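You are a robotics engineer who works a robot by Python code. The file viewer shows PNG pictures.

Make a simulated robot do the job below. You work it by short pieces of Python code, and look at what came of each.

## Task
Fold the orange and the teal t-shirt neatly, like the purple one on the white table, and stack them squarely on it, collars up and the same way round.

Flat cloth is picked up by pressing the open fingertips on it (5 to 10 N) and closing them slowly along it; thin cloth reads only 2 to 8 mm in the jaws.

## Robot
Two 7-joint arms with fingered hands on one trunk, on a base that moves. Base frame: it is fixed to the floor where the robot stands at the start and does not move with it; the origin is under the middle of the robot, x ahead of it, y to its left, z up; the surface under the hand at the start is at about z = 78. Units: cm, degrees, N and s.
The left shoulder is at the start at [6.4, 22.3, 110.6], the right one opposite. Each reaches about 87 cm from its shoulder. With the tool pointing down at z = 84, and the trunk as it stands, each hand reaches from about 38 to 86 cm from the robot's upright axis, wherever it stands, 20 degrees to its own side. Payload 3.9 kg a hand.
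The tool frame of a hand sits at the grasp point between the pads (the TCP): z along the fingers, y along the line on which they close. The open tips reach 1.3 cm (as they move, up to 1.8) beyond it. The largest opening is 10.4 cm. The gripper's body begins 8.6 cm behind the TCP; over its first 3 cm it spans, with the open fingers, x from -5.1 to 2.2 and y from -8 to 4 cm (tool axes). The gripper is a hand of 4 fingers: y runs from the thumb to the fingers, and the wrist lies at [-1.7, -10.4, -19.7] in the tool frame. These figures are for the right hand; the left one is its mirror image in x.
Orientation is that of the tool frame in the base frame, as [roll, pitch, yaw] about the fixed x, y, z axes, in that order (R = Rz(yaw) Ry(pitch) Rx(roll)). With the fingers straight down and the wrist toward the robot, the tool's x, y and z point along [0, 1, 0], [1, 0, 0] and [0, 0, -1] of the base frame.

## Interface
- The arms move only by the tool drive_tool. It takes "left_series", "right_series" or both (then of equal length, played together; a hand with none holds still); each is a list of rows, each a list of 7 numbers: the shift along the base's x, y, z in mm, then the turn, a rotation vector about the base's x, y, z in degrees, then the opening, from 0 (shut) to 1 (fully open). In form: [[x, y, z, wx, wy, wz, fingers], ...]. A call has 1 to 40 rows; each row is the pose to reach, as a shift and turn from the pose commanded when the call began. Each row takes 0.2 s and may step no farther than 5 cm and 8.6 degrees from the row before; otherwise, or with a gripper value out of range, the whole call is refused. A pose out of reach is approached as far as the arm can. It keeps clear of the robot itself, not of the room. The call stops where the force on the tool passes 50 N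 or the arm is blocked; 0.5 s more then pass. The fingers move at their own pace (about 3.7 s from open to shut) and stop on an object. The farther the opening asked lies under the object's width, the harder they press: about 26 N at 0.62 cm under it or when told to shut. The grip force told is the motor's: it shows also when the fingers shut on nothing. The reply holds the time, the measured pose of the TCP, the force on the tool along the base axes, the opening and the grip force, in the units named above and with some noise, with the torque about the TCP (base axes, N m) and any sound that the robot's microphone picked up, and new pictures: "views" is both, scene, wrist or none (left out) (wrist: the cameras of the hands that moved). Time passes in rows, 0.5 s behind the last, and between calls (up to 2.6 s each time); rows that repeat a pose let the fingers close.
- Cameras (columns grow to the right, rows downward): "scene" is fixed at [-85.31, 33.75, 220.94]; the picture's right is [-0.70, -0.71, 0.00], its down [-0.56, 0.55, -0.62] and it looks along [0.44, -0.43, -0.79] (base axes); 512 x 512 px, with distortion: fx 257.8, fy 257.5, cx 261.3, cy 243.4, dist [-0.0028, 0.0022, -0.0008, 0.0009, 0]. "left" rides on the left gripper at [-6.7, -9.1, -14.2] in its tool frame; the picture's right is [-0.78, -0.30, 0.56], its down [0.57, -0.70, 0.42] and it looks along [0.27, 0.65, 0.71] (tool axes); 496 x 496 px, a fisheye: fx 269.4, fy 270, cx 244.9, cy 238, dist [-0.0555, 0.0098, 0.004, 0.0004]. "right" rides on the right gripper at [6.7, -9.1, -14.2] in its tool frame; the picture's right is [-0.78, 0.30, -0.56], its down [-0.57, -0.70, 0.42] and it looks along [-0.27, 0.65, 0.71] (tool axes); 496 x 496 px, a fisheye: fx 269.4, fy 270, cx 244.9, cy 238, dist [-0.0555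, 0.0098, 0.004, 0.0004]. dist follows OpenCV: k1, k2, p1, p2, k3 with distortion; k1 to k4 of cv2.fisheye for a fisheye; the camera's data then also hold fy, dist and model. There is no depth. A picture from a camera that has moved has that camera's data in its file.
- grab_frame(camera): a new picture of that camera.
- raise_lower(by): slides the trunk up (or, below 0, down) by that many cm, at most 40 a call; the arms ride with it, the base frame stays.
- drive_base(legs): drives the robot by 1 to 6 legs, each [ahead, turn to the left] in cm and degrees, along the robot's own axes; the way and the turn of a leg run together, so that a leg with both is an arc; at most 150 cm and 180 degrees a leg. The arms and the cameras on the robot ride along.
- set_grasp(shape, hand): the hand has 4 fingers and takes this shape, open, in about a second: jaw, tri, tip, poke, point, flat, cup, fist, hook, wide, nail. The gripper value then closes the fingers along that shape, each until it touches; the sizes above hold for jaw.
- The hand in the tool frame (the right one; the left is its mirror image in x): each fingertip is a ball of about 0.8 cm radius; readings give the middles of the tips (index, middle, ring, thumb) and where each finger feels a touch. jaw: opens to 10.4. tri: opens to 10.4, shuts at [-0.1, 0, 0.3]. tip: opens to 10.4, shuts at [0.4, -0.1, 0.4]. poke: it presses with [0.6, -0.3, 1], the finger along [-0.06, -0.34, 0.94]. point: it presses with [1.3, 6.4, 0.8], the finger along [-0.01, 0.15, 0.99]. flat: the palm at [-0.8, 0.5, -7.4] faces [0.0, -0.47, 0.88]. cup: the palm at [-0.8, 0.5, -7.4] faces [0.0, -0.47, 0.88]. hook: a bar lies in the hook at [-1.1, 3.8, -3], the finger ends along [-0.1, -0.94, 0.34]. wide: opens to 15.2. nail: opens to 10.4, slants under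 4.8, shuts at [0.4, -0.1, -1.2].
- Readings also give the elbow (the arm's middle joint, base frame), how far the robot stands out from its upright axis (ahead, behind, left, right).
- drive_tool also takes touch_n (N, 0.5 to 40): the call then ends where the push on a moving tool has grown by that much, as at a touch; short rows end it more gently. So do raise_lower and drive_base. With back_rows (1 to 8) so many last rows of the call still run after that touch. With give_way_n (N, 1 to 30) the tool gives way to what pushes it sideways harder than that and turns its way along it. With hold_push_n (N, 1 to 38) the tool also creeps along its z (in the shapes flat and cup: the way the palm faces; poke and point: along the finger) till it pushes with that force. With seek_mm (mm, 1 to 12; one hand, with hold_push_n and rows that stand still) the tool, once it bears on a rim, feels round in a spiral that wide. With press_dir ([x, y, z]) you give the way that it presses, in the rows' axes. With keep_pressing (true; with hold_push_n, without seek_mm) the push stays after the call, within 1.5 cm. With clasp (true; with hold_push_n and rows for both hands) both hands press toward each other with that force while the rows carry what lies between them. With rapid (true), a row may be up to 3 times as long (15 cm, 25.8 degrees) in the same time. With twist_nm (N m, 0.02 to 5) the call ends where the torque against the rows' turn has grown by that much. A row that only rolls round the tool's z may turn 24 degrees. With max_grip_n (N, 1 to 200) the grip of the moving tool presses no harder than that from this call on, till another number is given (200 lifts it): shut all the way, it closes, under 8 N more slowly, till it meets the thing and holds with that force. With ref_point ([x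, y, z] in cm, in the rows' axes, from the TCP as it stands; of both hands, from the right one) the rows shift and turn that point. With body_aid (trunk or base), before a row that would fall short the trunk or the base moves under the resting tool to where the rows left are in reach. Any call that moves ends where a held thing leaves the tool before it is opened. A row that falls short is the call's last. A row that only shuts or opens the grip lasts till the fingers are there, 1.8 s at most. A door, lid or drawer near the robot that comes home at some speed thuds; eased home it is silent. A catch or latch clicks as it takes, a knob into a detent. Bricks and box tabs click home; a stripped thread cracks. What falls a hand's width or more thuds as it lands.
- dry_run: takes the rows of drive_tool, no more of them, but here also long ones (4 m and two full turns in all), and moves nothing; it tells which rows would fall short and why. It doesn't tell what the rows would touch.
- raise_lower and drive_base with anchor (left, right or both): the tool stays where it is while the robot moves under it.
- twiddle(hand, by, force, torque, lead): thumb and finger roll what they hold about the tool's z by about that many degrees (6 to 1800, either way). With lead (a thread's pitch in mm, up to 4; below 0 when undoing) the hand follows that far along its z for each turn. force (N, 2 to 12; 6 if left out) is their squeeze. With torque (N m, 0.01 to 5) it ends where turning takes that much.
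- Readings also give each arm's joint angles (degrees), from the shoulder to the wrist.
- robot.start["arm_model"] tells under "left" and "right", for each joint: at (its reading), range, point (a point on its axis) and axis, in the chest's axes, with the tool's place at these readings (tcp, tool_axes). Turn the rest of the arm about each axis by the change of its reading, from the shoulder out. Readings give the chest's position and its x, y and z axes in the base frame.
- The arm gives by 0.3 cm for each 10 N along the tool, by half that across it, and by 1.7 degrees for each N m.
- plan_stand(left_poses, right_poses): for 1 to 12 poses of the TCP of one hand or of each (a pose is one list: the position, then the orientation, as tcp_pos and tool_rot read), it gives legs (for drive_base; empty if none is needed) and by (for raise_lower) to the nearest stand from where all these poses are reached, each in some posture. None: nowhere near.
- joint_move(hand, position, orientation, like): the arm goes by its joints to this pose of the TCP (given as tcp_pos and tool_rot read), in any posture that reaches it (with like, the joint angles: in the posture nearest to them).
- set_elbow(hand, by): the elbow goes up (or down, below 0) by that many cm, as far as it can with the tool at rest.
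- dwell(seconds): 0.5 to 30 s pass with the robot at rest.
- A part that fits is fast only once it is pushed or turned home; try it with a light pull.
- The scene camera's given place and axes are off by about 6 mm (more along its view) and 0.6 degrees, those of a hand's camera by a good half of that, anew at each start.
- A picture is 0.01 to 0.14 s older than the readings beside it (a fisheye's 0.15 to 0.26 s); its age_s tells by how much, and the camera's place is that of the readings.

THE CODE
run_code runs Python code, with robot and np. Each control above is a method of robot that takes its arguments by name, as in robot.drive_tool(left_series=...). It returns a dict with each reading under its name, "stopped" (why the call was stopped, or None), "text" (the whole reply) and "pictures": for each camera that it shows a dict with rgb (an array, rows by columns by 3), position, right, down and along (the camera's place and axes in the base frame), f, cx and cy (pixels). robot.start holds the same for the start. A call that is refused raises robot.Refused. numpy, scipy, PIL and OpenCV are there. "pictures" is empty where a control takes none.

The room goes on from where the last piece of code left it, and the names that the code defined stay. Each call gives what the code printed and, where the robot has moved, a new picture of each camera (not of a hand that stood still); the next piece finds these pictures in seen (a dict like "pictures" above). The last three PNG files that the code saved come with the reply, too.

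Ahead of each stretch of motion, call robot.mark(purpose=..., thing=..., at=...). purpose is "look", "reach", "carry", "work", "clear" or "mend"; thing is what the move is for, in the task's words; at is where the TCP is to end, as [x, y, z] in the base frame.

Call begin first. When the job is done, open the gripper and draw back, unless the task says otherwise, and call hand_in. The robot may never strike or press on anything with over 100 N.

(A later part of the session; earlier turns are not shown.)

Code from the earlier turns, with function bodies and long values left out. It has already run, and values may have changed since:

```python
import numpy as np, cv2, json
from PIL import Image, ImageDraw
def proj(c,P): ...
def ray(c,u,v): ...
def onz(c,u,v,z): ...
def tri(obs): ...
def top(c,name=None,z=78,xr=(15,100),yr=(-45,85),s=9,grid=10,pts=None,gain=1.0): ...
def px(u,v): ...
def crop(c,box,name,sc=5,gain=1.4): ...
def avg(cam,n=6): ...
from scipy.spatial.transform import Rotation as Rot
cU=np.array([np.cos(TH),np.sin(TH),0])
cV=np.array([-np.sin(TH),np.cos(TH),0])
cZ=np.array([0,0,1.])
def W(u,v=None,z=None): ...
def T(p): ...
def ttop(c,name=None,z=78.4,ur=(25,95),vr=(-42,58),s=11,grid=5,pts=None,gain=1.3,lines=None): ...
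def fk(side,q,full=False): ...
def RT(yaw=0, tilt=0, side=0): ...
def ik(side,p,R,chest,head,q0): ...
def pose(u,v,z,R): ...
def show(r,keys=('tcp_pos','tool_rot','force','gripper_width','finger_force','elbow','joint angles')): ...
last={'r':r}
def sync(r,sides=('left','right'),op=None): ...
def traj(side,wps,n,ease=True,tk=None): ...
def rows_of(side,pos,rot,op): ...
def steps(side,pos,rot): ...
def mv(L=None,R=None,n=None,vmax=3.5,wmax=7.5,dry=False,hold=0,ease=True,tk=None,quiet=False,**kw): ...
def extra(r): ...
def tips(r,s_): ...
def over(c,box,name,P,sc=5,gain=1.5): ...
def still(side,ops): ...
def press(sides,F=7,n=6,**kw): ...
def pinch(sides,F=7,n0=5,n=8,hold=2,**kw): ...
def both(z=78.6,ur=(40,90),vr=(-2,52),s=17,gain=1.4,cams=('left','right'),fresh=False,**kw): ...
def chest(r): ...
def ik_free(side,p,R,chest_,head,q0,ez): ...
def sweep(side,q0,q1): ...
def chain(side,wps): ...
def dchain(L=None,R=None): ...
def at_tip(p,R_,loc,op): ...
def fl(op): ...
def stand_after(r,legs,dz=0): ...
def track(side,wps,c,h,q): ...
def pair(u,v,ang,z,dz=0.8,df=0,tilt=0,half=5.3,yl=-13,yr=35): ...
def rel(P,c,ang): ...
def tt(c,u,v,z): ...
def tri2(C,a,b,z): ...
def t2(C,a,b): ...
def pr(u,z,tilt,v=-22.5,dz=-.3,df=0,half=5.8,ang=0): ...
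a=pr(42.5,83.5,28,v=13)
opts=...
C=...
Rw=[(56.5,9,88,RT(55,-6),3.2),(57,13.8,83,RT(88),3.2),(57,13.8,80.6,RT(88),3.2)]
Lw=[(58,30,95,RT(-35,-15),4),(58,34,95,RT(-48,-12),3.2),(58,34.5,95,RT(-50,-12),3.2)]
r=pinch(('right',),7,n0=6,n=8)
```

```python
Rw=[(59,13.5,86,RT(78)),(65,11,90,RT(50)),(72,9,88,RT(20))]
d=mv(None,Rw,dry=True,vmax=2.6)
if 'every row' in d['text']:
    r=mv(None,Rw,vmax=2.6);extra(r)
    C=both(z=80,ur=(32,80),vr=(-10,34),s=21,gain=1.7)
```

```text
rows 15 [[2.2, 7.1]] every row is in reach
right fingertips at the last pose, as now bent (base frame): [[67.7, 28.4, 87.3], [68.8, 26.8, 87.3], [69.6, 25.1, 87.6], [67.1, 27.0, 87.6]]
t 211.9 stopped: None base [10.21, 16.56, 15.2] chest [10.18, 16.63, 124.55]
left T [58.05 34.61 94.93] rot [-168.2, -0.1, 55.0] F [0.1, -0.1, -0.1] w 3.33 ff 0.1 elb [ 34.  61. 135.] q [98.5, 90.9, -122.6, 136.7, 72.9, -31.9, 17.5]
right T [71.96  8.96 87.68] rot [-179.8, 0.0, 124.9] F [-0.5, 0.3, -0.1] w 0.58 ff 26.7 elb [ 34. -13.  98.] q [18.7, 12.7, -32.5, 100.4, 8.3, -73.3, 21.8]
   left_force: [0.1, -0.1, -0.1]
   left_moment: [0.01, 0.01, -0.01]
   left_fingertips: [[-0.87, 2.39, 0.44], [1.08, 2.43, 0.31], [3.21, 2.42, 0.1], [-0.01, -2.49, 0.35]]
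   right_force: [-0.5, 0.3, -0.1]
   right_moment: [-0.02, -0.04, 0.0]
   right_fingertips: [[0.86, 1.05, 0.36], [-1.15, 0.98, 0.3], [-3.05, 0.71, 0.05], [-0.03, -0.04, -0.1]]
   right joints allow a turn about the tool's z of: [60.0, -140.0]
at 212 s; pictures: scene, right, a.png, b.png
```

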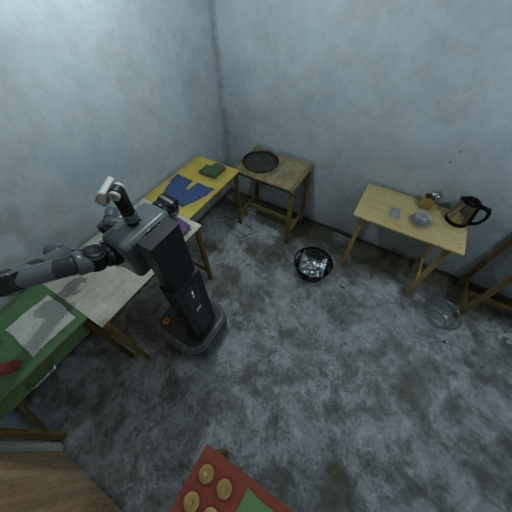

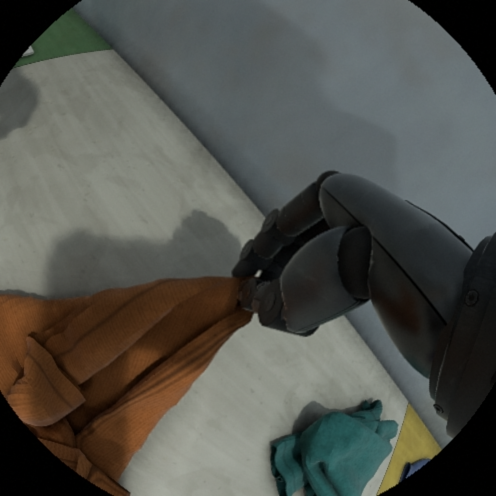

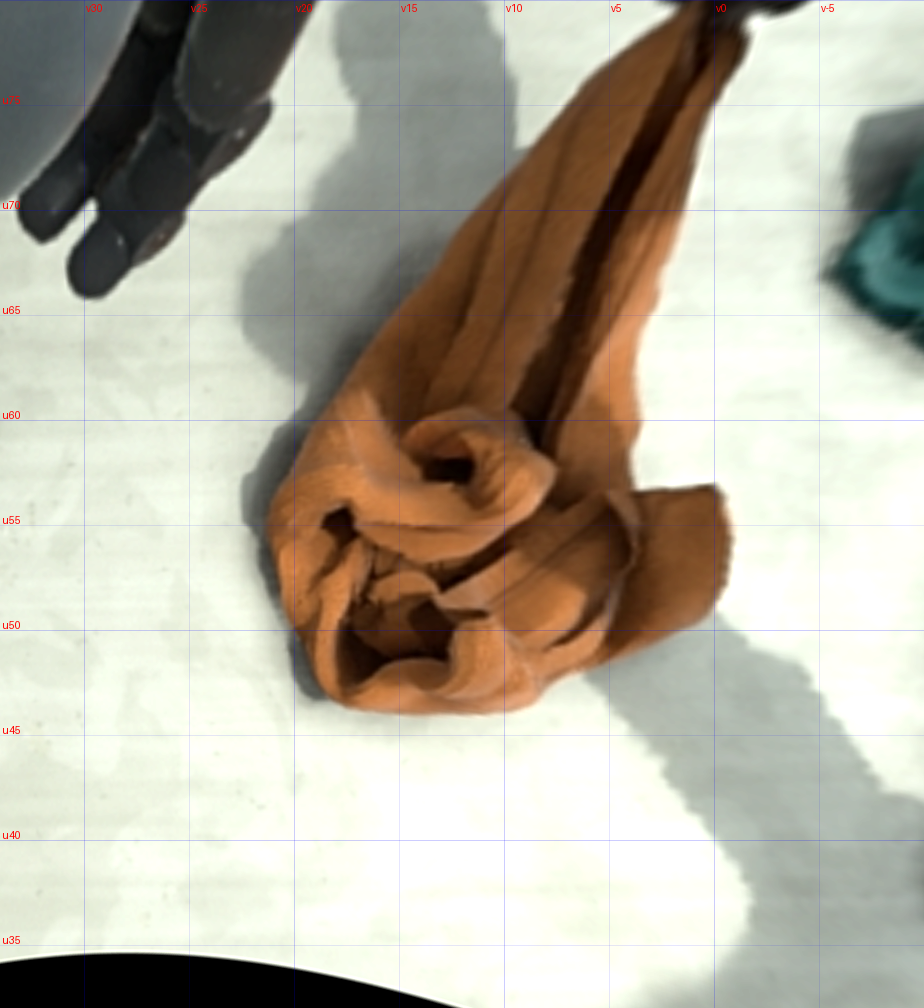

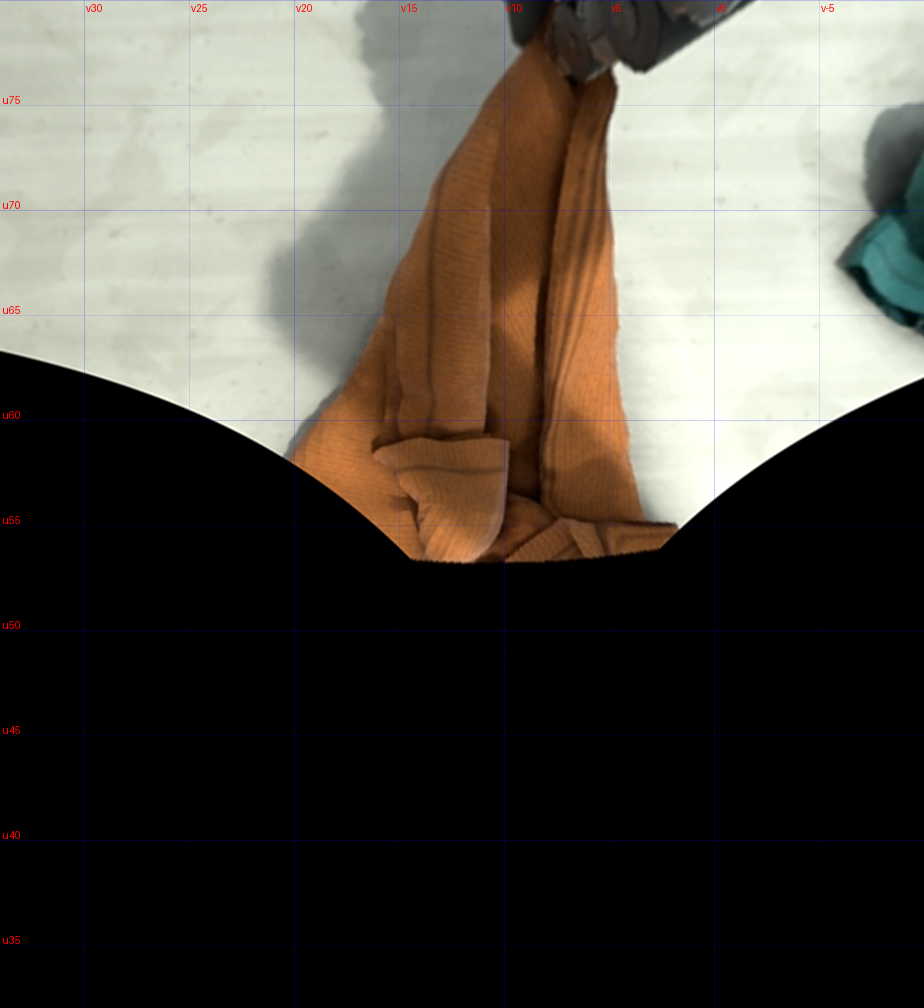

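```python
u,v=proj(C['left'],W(55,12,81)).astype(int);crop(C['left'],(u-70,v-60,u+70,v+70),'a.png',7.5,1.8)
crop(C['right'],(0,270,150,480),'b.png',5,2.2)
```

```text
at 212 s; pictures: a.png, b.png
```

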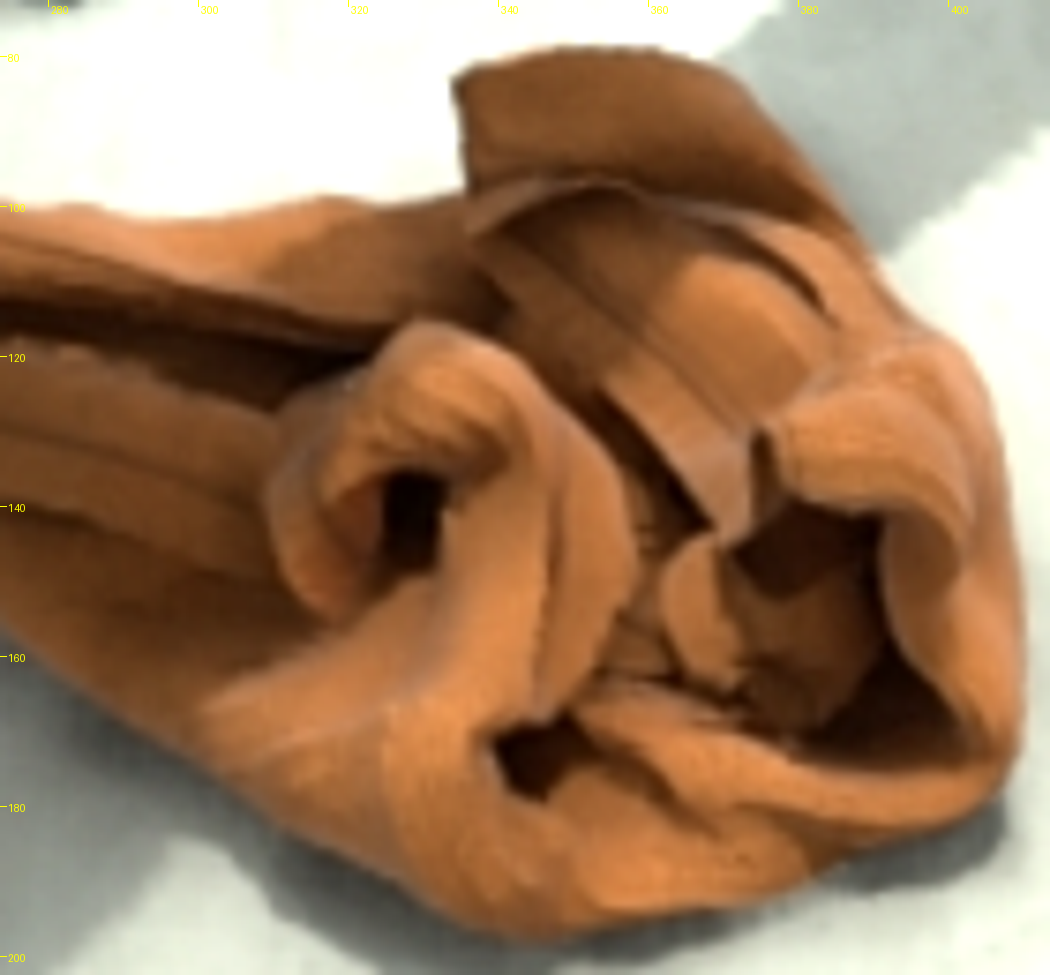

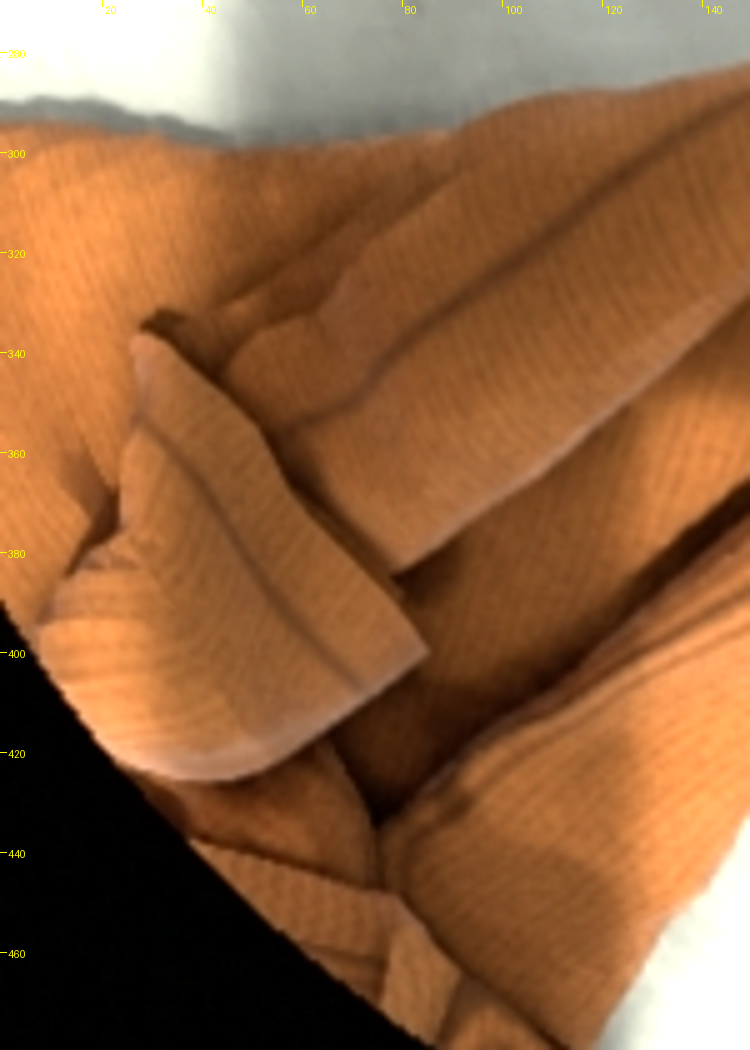

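```python
Rw=[(67,9,100,RT(20,15)),(62,8,115,RT(20,35)),(62,6,130,RT(20,50))]
Lw=[(57,37,98,RT(-52,0),3.2),(55,40,102,RT(-55,15),4),(54,42,106,RT(-58,28),5)]
d=mv(Lw,Rw,dry=True,vmax=4)
if 'every row' in d['text']:
    r=mv(Lw,Rw,vmax=4);extra(r)
```

```text
rows 16 [[1.4, 3.6], [3.9, 4.8]] right hand would fall short: row 10, 11, 12, 13, 14, 15, 16 (row 10: the arm would meet the robot's body; short by 1.7 cm and 2.0 degrees; another posture of the arm reaches the last pose; with body_aid the robot looks for a place from which the rows are in reach)
left fingertips at the last pose, as now bent (base frame): [[42.5, 52.3, 106.8], [43.8, 53.8, 106.9], [45.1, 55.4, 107.1], [39.9, 55.9, 104.5]]
right fingertips at the last pose, as now bent (base frame): [[58.7, 22.8, 130.3], [59.7, 21.2, 130.2], [60.4, 19.4, 130.2], [58.2, 21.5, 129.6]]
at 212 s; pictures: scene
```

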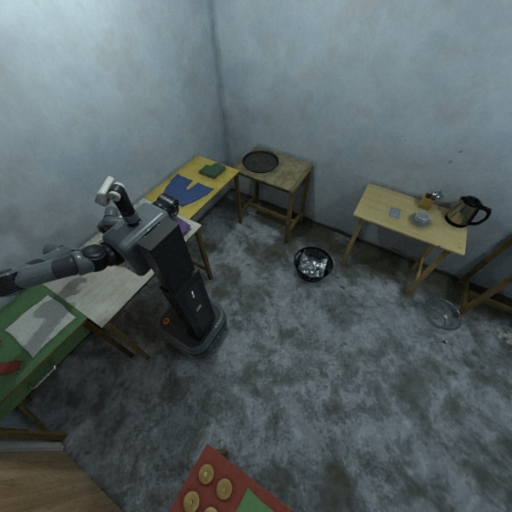

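```python
for u_,y_ in ((70,30),(72,40),(74,20)):
    Rw=[(71,9,100,RT(y_,15)),(u_,9,115,RT(y_,35)),(u_,9,130,RT(y_,50))]
    Lw=[(58,37,98,RT(-52,0),3.2),(58,41,102,RT(-55,15),4),(58,44,106,RT(-58,28),5)]
    d=mv(Lw,Rw,dry=True,vmax=4)
    if 'every row' in d['text']:
        r=mv(Lw,Rw,vmax=4);extra(r);break
```

```text
rows 15 [[1.5, 3.9], [3.9, 5.1]] every row is in reach
left fingertips at the last pose, as now bent (base frame): [[45.8, 55.2, 106.8], [47.2, 56.7, 106.9], [48.5, 58.4, 107.1], [43.2, 58.9, 104.5]]
right fingertips at the last pose, as now bent (base frame): [[65.4, 27.8, 130.3], [66.7, 26.4, 130.2], [67.8, 24.8, 130.2], [65.2, 26.5, 129.6]]
t 215.7 stopped: None base [10.21, 16.56, 15.2] chest [10.19, 16.59, 124.52]
left T [ 58.01  43.98 106.02] rot [151.8, -0.1, 46.8] F [-0.1, -0.2, -0.1] w 4.96 ff 0.0 elb [ 17.  63. 131.] q [116.5, 125.7, -129.6, 122.2, 158.9, -43.2, -81.5]
right T [ 69.96   8.85 129.7 ] rot [130.2, -0.2, 135.2] F [-0.5, 0.0, -0.2] w 0.58 ff 26.1 elb [ 41. -14. 103.] q [33.6, 15.7, -14.3, 136.1, 16.9, -72.3, 18.3]
   left_force: [-0.1, -0.2, -0.1]
   left_moment: [0.01, -0.02, 0.03]
   left_fingertips: [[-0.97, 3.27, 0.45], [1.11, 3.25, 0.35], [3.19, 3.25, 0.07], [0.05, -3.33, 0.27]]
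   right_force: [-0.5, 0.0, -0.2]
   right_moment: [-0.02, 0.0, -0.06]
   right_fingertips: [[0.77, 0.97, 0.34], [-1.15, 0.98, 0.3], [-2.99, 0.6, 0.0], [-0.1, -0.1, -0.07]]
   left joints allow a turn about the tool's z of: [20.0, -40.0]
   right joints allow a turn about the tool's z of: [70.0, -230.0]
at 216 s; pictures: scene, right, left
```

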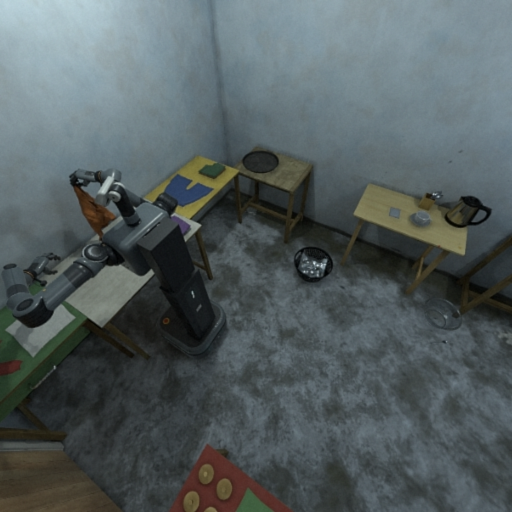

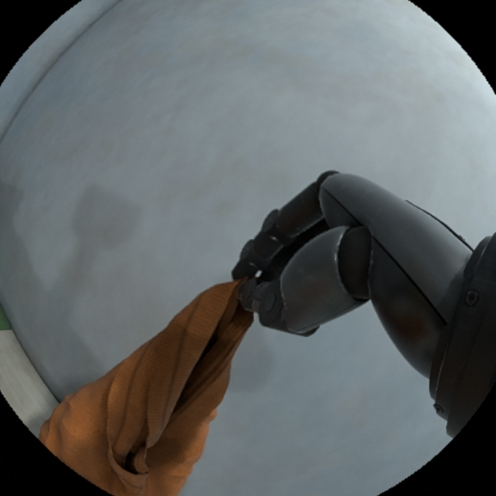

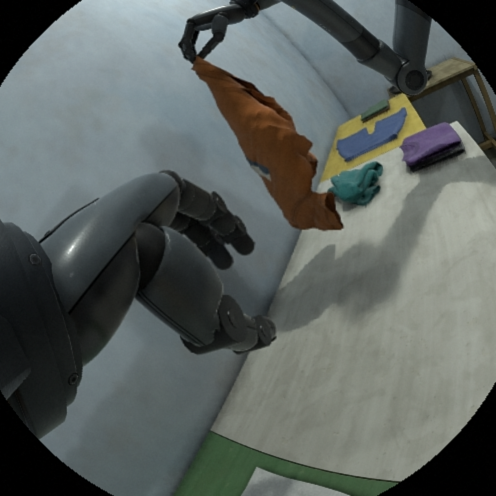

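```python
def side(c,name,axis='v',val=9,ar=(50,90),zr=(76,134),s=17,gain=1.8,flip=True):
    A=(ar[1]-np.arange(int((ar[1]-ar[0])*s))/s) if flip else (ar[0]+np.arange(int((ar[1]-ar[0])*s))/s)
    Z=zr[1]-np.arange(int((zr[1]-zr[0])*s))/s;AA,ZZ=np.meshgrid(A,Z)
    P=(AA[...,None]*cU+val*cV if axis=='v' else AA[...,None]*cV+val*cU)+ZZ[...,None]*cZ
    uv=proj(c,P).astype(np.float32);im=cv2.remap(c['rgb'],uv[...,0],uv[...,1],cv2.INTER_CUBIC)
    I=Image.fromarray(np.clip(im*float(gain),0,255).astype(np.uint8));D=ImageDraw.Draw(I,'RGBA')
    for z in range(int(np.ceil(zr[0]/5)*5),int(zr[1])+1,5):
        y=(zr[1]-z)*s;D.line([(0,y),(I.width,y)],fill=(0,0,255,40));D.text((2,y-11),f'z{z}',fill=(255,0,0,255))
    for a in range(int(np.ceil(ar[0]/5)*5),int(ar[1])+1,5):
        x=((ar[1]-a) if flip else (a-ar[0]))*s;D.line([(x,0),(x,I.height)],fill=(0,0,255,40));D.text((x+2,2),('u' if axis=='v' else 'v')+str(a),fill=(255,0,0,255))
    I.save(name)
C={k:avg(k,4) for k in('left','right','scene')}
side(C['left'],'a.png',val=10);crop(C['right'],(20,260,280,496),'b.png',4,2);crop(C['scene'],(65,165,135,245),'c.png',12,1.8)
```

```text
at 218 s; pictures: a.png, b.png, c.png
```

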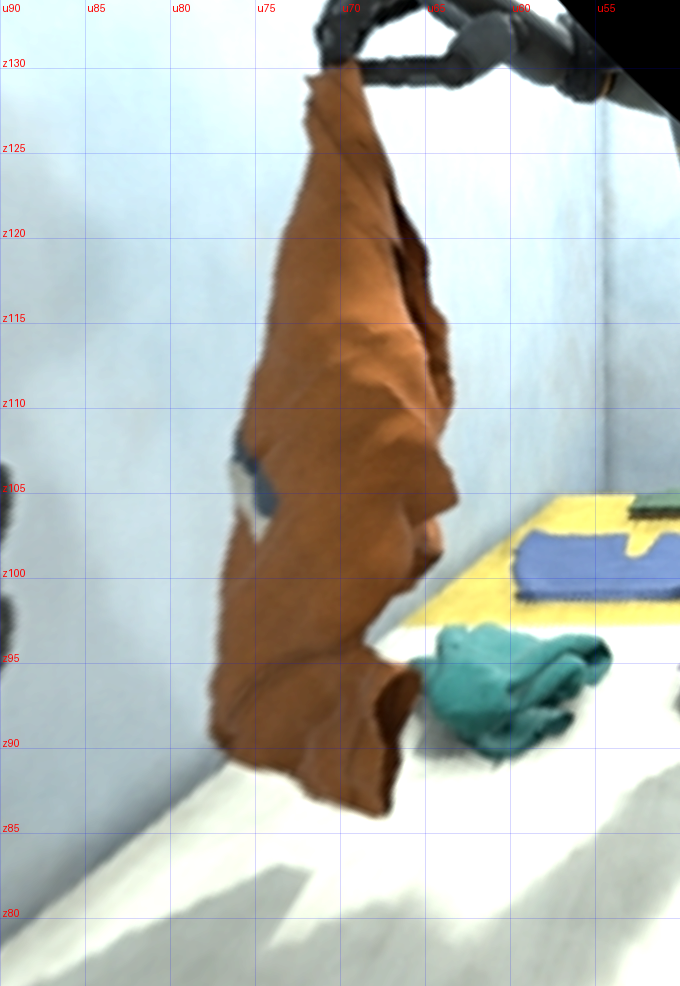

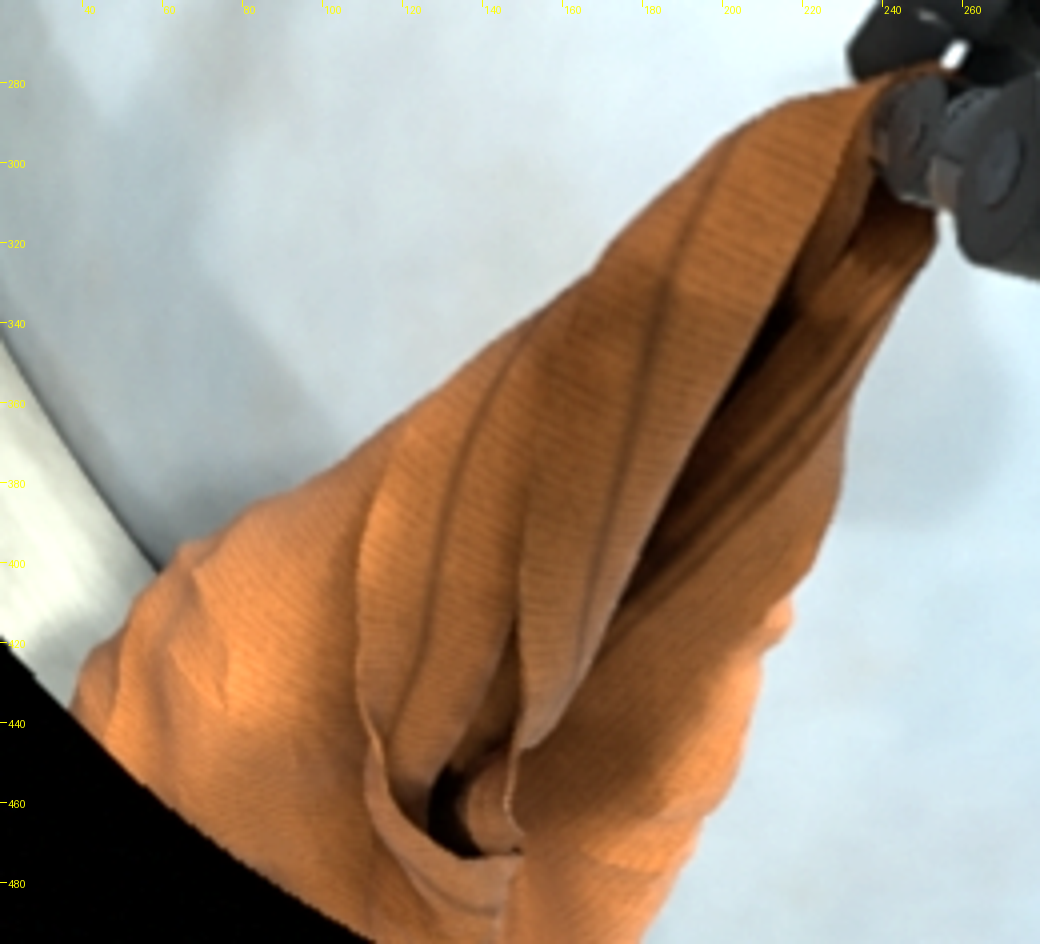

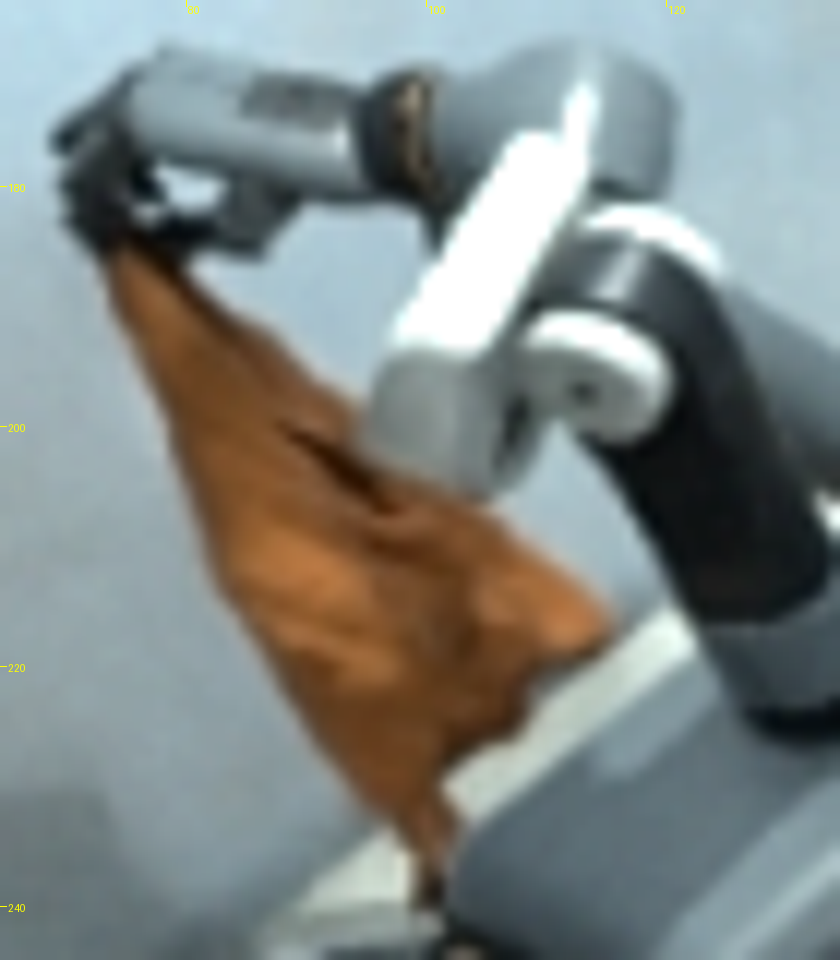

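```python
def HS(az,down=0,side_='left',roll=0):
    # approach along azimuth az (table axes), pitched down; jaws close horizontally (handshake)
    a=np.radians(az);z=np.cos(np.radians(down))*(np.cos(a)*cU+np.sin(a)*cV)-np.sin(np.radians(down))*cZ
    l=-np.sin(a)*cU+np.cos(a)*cV;y=l if side_=='left' else -l
    R_=np.array([np.cross(y,z),y,z]).T
    return R_@Rot.from_euler('z',roll,degrees=True).as_matrix()
ch,hd=chest(r)
for q0 in (r['left_joint angles'],[20,30,-20,110,0,-20,0]):
    track('left',[(62,14,108,HS(-40,20)),(71,5,106,HS(-40,20)),(70,22,125,HS(-40,20,roll=-45)),(70,25,128,RT(-20,50))],ch,hd,q0)
print(np.round(Rot.from_matrix(RT(-20,50).T@HS(-40,20)).as_rotvec(degrees=True)))
dchain([(60,30,107,HS(-50,40,roll=45)),(62,14,108,HS(-40,20)),(71,5,106,HS(-40,20))],[(74,6,131,RT(30,50)),(77,4,131,RT(30,50)),(77,4,131,RT(30,50))])
```

```text
l [ 62  14 108] [ 30.  40. -51. 141. 161.  92. -37.] 1.1 elb [ 37.  51. 106.] wrist rel [ 27.   4. -12.]
    l [ 71   5 106] [ 40.  24. -52. 117. 161.  84. -38.] 0.0 elb [ 42.  43. 105.] wrist rel [ 36.  -4. -13.]
    l [ 70  22 125] [ 36. -20.   9. 134. 160. 112. -81.] 1.4 elb [ 38.  24. 104.] wrist rel [38. 12. 11.]
    l [ 70  25 128] [  24.   -1.   -9.  141.  161.   74. -169.] 8.9 elb [36. 34. 99.] wrist rel [33.  9.  6.]
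    l [ 62  14 108] [-36. -20. -51. 127. -59. -39.  98.] 0.0 elb [  9.  23. 101.] wrist rel [ 27.   5. -11.]
    l [ 71   5 106] [ -4. -20. -41. 101. -63. -49. 120.] 0.0 elb [22. 24. 98.] wrist rel [ 36.  -4. -13.]
    l [ 70  22 125] [  38.  -20.  -11.  125.  -26. -112.  118.] 1.2 elb [ 39.  23. 104.] wrist rel [38. 12. 12.]
    l [ 70  25 128] [ 27.  32. -14. 140.  14. -67.  31.] 0.0 elb [ 37.  49. 104.] wrist rel [36. 20.  8.]
[ -2. -28. -78.]
['left hand would fall short: row 1, 2, 3 (row 1: joint 3, 4, 5 at its end (1 is at the shoulder); short by 3.8 cm and 15.0 degrees; another posture of the arm reaches the last pose; with body_aid the robot looks for a place from which the rows are in reach)']
at 218 s; pictures: scene
```

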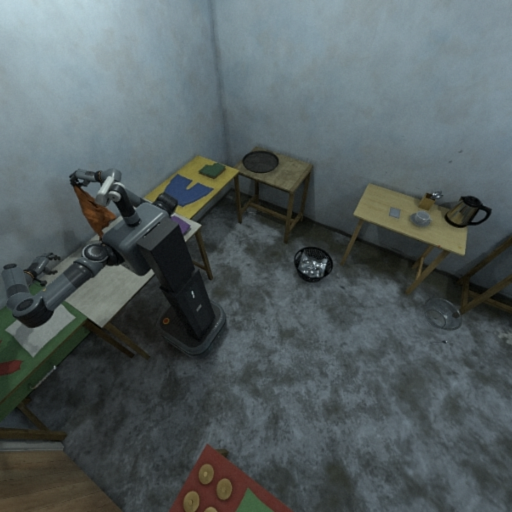

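```python
def PIT(R_,deg,az=0):
    a=np.radians(az);l=-np.sin(a)*cU+np.cos(a)*cV
    return Rot.from_rotvec(-np.radians(deg)*l).as_matrix()@R_
RG=PIT(RT(-90),35)
Lw=[(58,28,108,PIT(RT(-75,12),18),6),(56,14,109,RG,6)]
d=mv(Lw,None,dry=True)
dchain([Lw[0],Lw[1],(64,10,105,RG),(68,22,115,PIT(RT(-60,15),20)),(70,34,125,RT(-30,40))])
```

```text
rows 12 [[3.2, 5.3]] left hand would fall short: row 9, 10, 11, 12 (row 9: joint 2, 4, 5 at its end (1 is at the shoulder); short by 1.1 cm and 2.0 degrees; another posture of the arm reaches the last pose; with body_aid the robot looks for a place from which the rows are in reach)
left fingertips at the last pose, as now bent (base frame): [[50.8, 24.6, 108.1], [52.5, 25.1, 109.3], [53.9, 25.5, 110.8], [49.8, 31.3, 108.7]]
['left hand would fall short: row 1, 2, 3, 4, 5 (row 1: joint 3, 4 at its end (1 is at the shoulder); short by 1.1 cm and 2.0 degrees; another posture of the arm reaches the last pose; with body_aid the robot looks for a place from which the rows are in reach)']
at 218 s; pictures: scene
```

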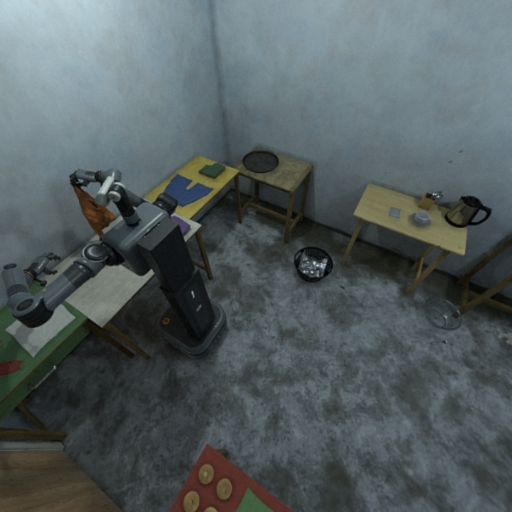

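```python
for tg in [(57,16,109,RG),(57,22,108,RG)]:
  for q0 in ([45,35,-50,120,60,-80,0],[70,40,-70,120,70,-70,20]):
    q1,e,pts=ik('left',W(*tg[:3]),tg[3],ch,hd,np.array(q0,float));print(tg[:3],np.round(q1),round(e,2),np.round(T(pts[3])))
sweep('left',r['left_joint angles'],q1)
track('left',[(64,10,105,RG),(68,22,115,PIT(RT(-60,15),20)),(70,34,125,RT(-30,40))],ch,hd,q1)
```

```text
(57, 16, 109) [   7.  -20.  -29.  141.    5. -112.  -70.] 0.57 [27. 24. 98.]
(57, 16, 109) [   7.  -20.  -29.  141.    5. -112.  -70.] 0.57 [27. 24. 98.]
(57, 22, 108) [   7.  -20.  -19.  141.    8. -112.  -78.] 3.03 [27. 25. 98.]
(57, 22, 108) [   7.  -20.  -19.  141.    8. -112.  -78.] 3.03 [27. 25. 98.]
[ 58.  43. 105.] [ 45.  53. 114.] 104.9
[56. 42. 99.] [ 48.  52. 114.] 99.3
[54. 38. 95.] [ 52.  46. 112.] 94.6
[54. 30. 91.] [ 54.  37. 109.] 91.3
[53. 18. 91.] [ 53.  27. 108.] 91.4
[52.  6. 97.] [ 51.  19. 111.] 97.1
[ 55.   2. 106.] [ 49.  18. 116.] 106.1
[ 60.   9. 111.] [ 48.  23. 117.] 110.8
[ 60.  21. 106.] [ 45.  29. 115.] 105.8
    l [ 64  10 105] [ 12. -20. -27. 124.   6. -97. -70.] 0.0 elb [28. 24. 99.] wrist rel [40.  7. -2.]
    l [ 68  22 115] [  30.  -20.    7.  130.   24. -107.  -48.] 0.0 elb [ 36.  25. 102.] wrist rel [43. 22.  4.]
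    l [ 70  34 125] [  45.  -14.   28.  133.   22. -105.  -26.] 0.0 elb [ 42.  27. 106.] wrist rel [39. 32.  9.]
at 218 s; pictures: none, as the robot has not moved
```

```python
robot.mark(purpose='mend',thing='orange t-shirt, second hem corner',at=list(W(64,10,105)))
r=robot.drive_base(legs=[[-12,0]],anchor='both');last['r']=r;sync(r);show(r);ch,hd=chest(r)
Lw=[(57,29,108,PIT(RT(-75,12),18),6),(55,16,109,RG,6)]
d=mv(Lw,None,dry=True)
dchain([Lw[0],Lw[1],(64,10,105,RG),(66,22,115,PIT(RT(-60,15),20)),(66,34,125,RT(-30,40))])
```

```text
t 219.5 stopped: None base [7.13, 15.69, 15.1] chest [7.18, 15.79, 124.53]
left T [ 58.13  44.08 105.92] rot [151.8, 0.0, 46.8] F [0.1, 0.1, 0.0] w 4.96 ff 0.1 elb [ 18.  63. 133.] q [126.3, 117.4, -140.1, 114.8, 164.9, -42.1, -85.4]
right T [ 70.09   8.93 129.63] rot [130.3, -0.1, 135.2] F [-0.3, -0.3, -0.3] w 0.58 ff 26.2 elb [ 39. -14. 104.] q [36.0, 15.8, -13.2, 129.9, 18.6, -68.7, 16.7]
rows 11 [[3.3, 5.7]] left hand would fall short: row 7, 8, 9, 10, 11 (row 7: joint 3, 4 at its end (1 is at the shoulder); short by 2.1 cm and 4.0 degrees; another posture of the arm reaches the last pose; with body_aid the robot looks for a place from which the rows are in reach)
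left fingertips at the last pose, as now bent (base frame): [[49.3, 26.2, 108.1], [50.9, 26.7, 109.3], [52.4, 27.1, 110.9], [48.3, 32.9, 108.8]]
['left hand would fall short: row 2, 3 (row 2: joint 3, 4 at its end (1 is at the shoulder); short by 10.8 cm and 20.0 degrees; another posture of the arm reaches the last pose; with body_aid the robot looks for a place from which the rows are in reach)']
at 221 s; pictures: scene
```

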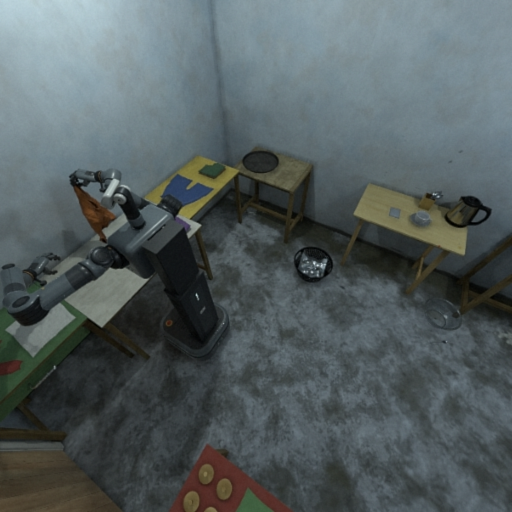

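```python
print(r['text'][-400:])
r=robot.drive_base(legs=[[-9,0]],anchor='right');last['r']=r;sync(r);show(r);ch,hd=chest(r)
for tg in [(54,22,108,RG),(53,28,108,PIT(RT(-80),25))]:
    q1,e,pts=ik('left',W(*tg[:3]),tg[3],ch,hd,np.array([55,45,-55,125,75,-80,0.]));print(tg[:3],np.round(q1),round(e,2),np.round(T(pts[3])))
    sweep('left',r['left_joint angles'],q1)
track('left',[(56,14,108,RG),(64,10,105,RG),(66,22,115,PIT(RT(-60,15),20)),(66,34,125,RT(-30,40))],ch,hd,q1)
```

```text
0.6, 0.0], [-0.1, -0.1, -0.07]]
right_joint angles: [36.0, 15.8, -13.2, 129.9, 18.6, -68.7, 16.7]
right_elbow: [40.82, -3.3, 103.78]
trunk travel left (down, up): [-69.8, 24.2]
robot x, y, heading: [7.13, 15.69, 15.1]
stands out: [62.0, 24.0, 56.0, 34.0]
chest position: [7.18, 15.79, 124.53]
chest axes: [[0.9646, 0.2636, -0.0007], [-0.2636, 0.9646, -0.0001], [0.0006, 0.0003, 1.0]]
cut short: leg 1
t 223.9 stopped: None base [-1.11, 13.41, 15.1] chest [-1.5, 13.4, 124.54]
left T [ 49.15  44.01 105.98] rot [151.8, -0.1, 46.8] F [-0.1, 0.0, -0.2] w 4.96 ff 0.1 elb [  9.  63. 133.] q [126.2, 117.5, -140.1, 114.9, 164.8, -42.1, -85.4]
right T [ 70.09   8.9  129.72] rot [130.2, -0.1, 135.2] F [-0.5, -0.4, -0.5] w 0.58 ff 26.9 elb [ 33. -13. 107.] q [44.1, 16.3, -11.2, 111.3, 23.5, -58.8, 12.0]
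(54, 22, 108) [ 37.  69. -37. 137.  65. -53. -29.] 0.0 [ 24.  60. 118.]
[ 50.  43. 105.] [ 36.  53. 114.] 104.8
[ 49.  43. 103.] [ 37.  52. 115.] 103.1
[ 49.  42. 102.] [ 39.  50. 115.] 101.6
[ 50.  40. 100.] [ 40.  47. 115.] 100.2
[50. 36. 99.] [ 41.  44. 115.] 99.3
[51. 32. 99.] [ 42.  40. 114.] 99.1
[ 52.  27. 100.] [ 42.  36. 114.] 100.3
[ 53.  24. 103.] [ 41.  33. 115.] 102.9
[ 55.  22. 107.] [ 40.  31. 116.] 106.9
(53, 28, 108) [ 22.  66. -16. 135.  76. -63. -31.] 0.0 [ 20.  61. 114.]
[ 50.  43. 105.] [ 36.  53. 114.] 104.8
[ 49.  43. 104.] [ 37.  52. 116.] 103.6
[ 48.  41. 102.] [ 39.  50. 116.] 102.2
[ 48.  38. 101.] [ 40.  47. 116.] 100.8
[ 49.  34. 100.] [ 41.  43. 115.] 99.9
[ 49.  30. 100.] [ 41.  39. 115.] 99.9
[ 50.  27. 101.] [ 41.  36. 115.] 101.2
[ 52.  26. 104.] [ 40.  35. 116.] 103.7
[ 54.  28. 107.] [ 40.  36. 117.] 106.8
    l [ 56  14 108] [ 42.  45. -40. 128.  52. -67. -27.] 0.0 elb [ 30.  52. 111.] wrist rel [44. 11.  1.]
    l [ 64  10 105] [ 50.  35. -46. 107.  51. -61. -34.] 0.0 elb [ 33.  47. 111.] wrist rel [52.  7. -2.]
    l [ 66  22 115] [ 39.  42. -19. 113.  65. -60. -20.] 0.0 elb [ 29.  52. 110.] wrist rel [53. 22.  4.]
    l [ 66  34 125] [ 30.  41.   2. 120.  53. -62.   6.] 0.0 elb [ 26.  53. 108.] wrist rel [47. 32.  9.]
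at 224 s; pictures: scene, left
```

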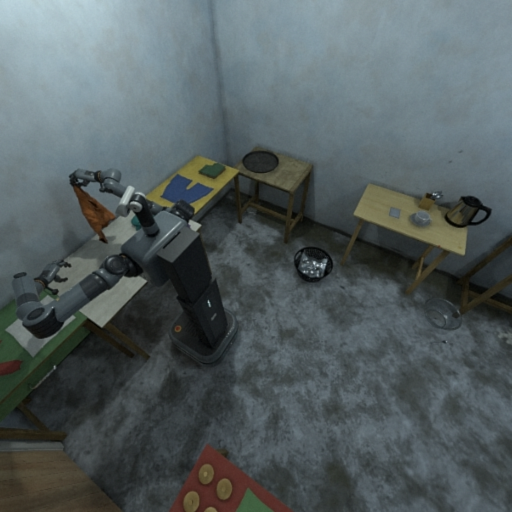

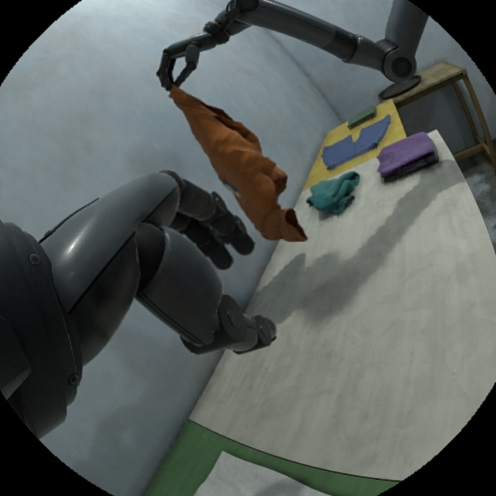

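```python
LA=avg('left',4)
p=pose(54,16,108,RG)
r=robot.joint_move(hand='left',position=p[:3],orientation=p[3:],like=[42,48,-42,130,54,-64,-27]);last['r']=r;sync(r,('left',));show(r)
LB=avg('left',4);SCc=avg('scene',4)
side(LB,'a.png',axis='u',val=65,ar=(-5,25),zr=(84,132),s=21,gain=1.8);side(LA,'b.png',val=10,ar=(55,85),zr=(84,132),s=21)
```

```text
t 227.8 stopped: None base [-1.08, 13.42, 15.1] chest [-1.37, 13.42, 124.51]
left T [ 54.04  15.96 107.96] rot [179.7, -34.8, 15.2] F [0.1, 0.1, 0.0] w 4.96 ff 0.1 elb [ 28.  55. 112.] q [39.0, 50.3, -38.9, 133.6, 53.1, -65.4, -25.8]
right T [ 70.2    8.9  129.66] rot [130.2, -0.1, 135.2] F [-0.3, -0.2, -0.3] w 0.58 ff 25.5 elb [ 33. -13. 107.] q [44.1, 16.1, -11.1, 111.4, 23.4, -58.9, 11.8]
at 228 s; pictures: scene, left, a.png, b.png
```

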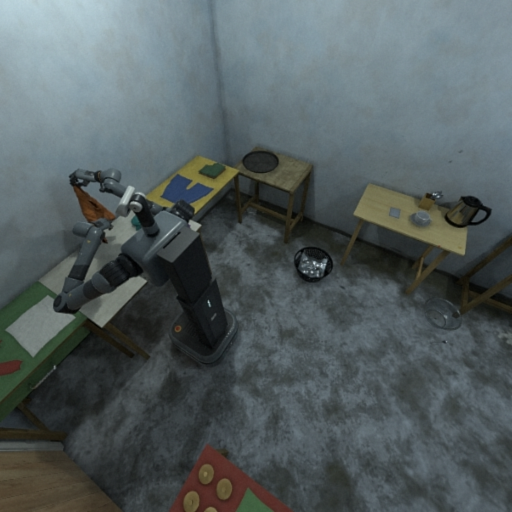

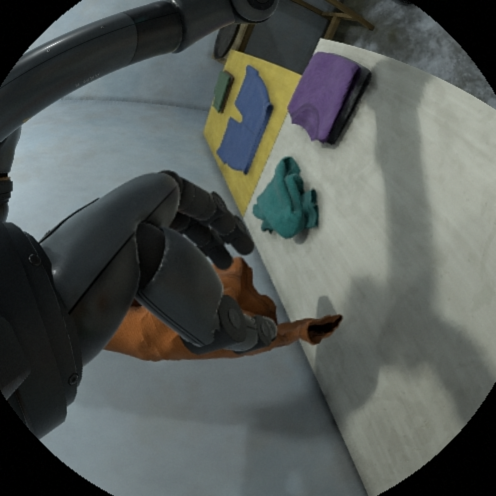

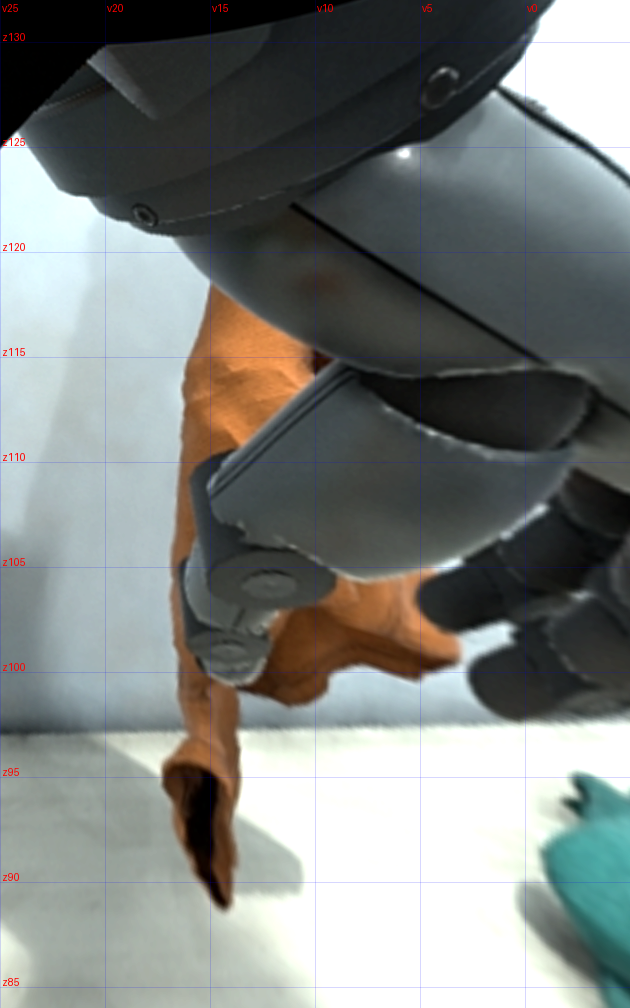

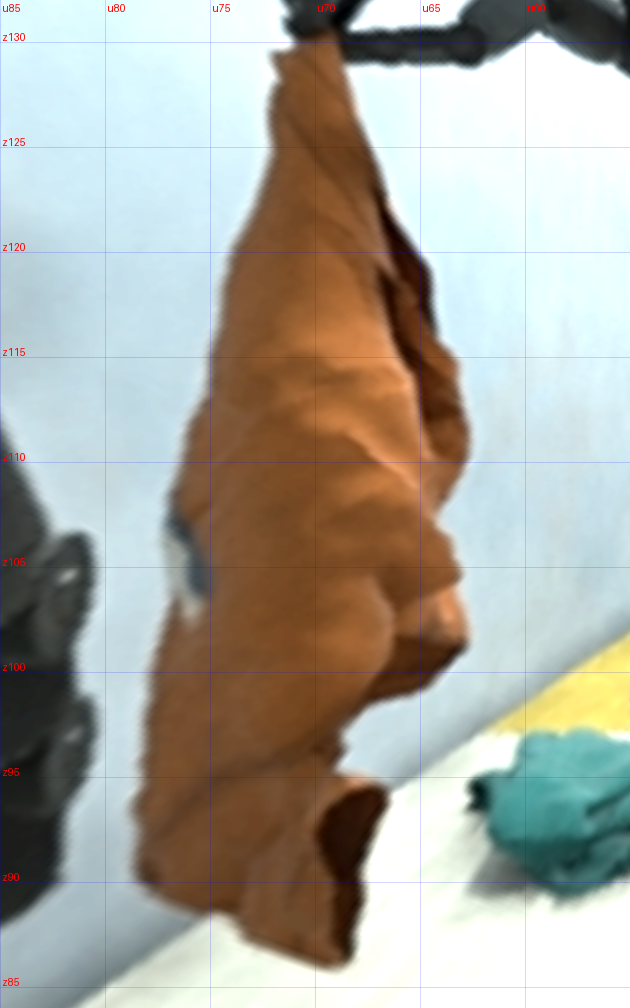

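```python
RB=avg('right',4)
crop(RB,(20,300,260,496),'a.png',4.2,2);crop(SCc,(65,165,135,250),'b.png',12,1.8)
side(RB,'c.png',axis='u',val=65,ar=(-5,25),zr=(100,132),s=28,gain=1.8)
print(T(RB['position']),T(LA['position']),T(LB['position']))
```

```text
[ 52.41483616   6.23197004 131.94      ] [ 35.70556036  52.94929234 114.15      ] [ 40.35880691  25.01347847 115.75      ]
at 228 s; pictures: a.png, b.png, c.png
```

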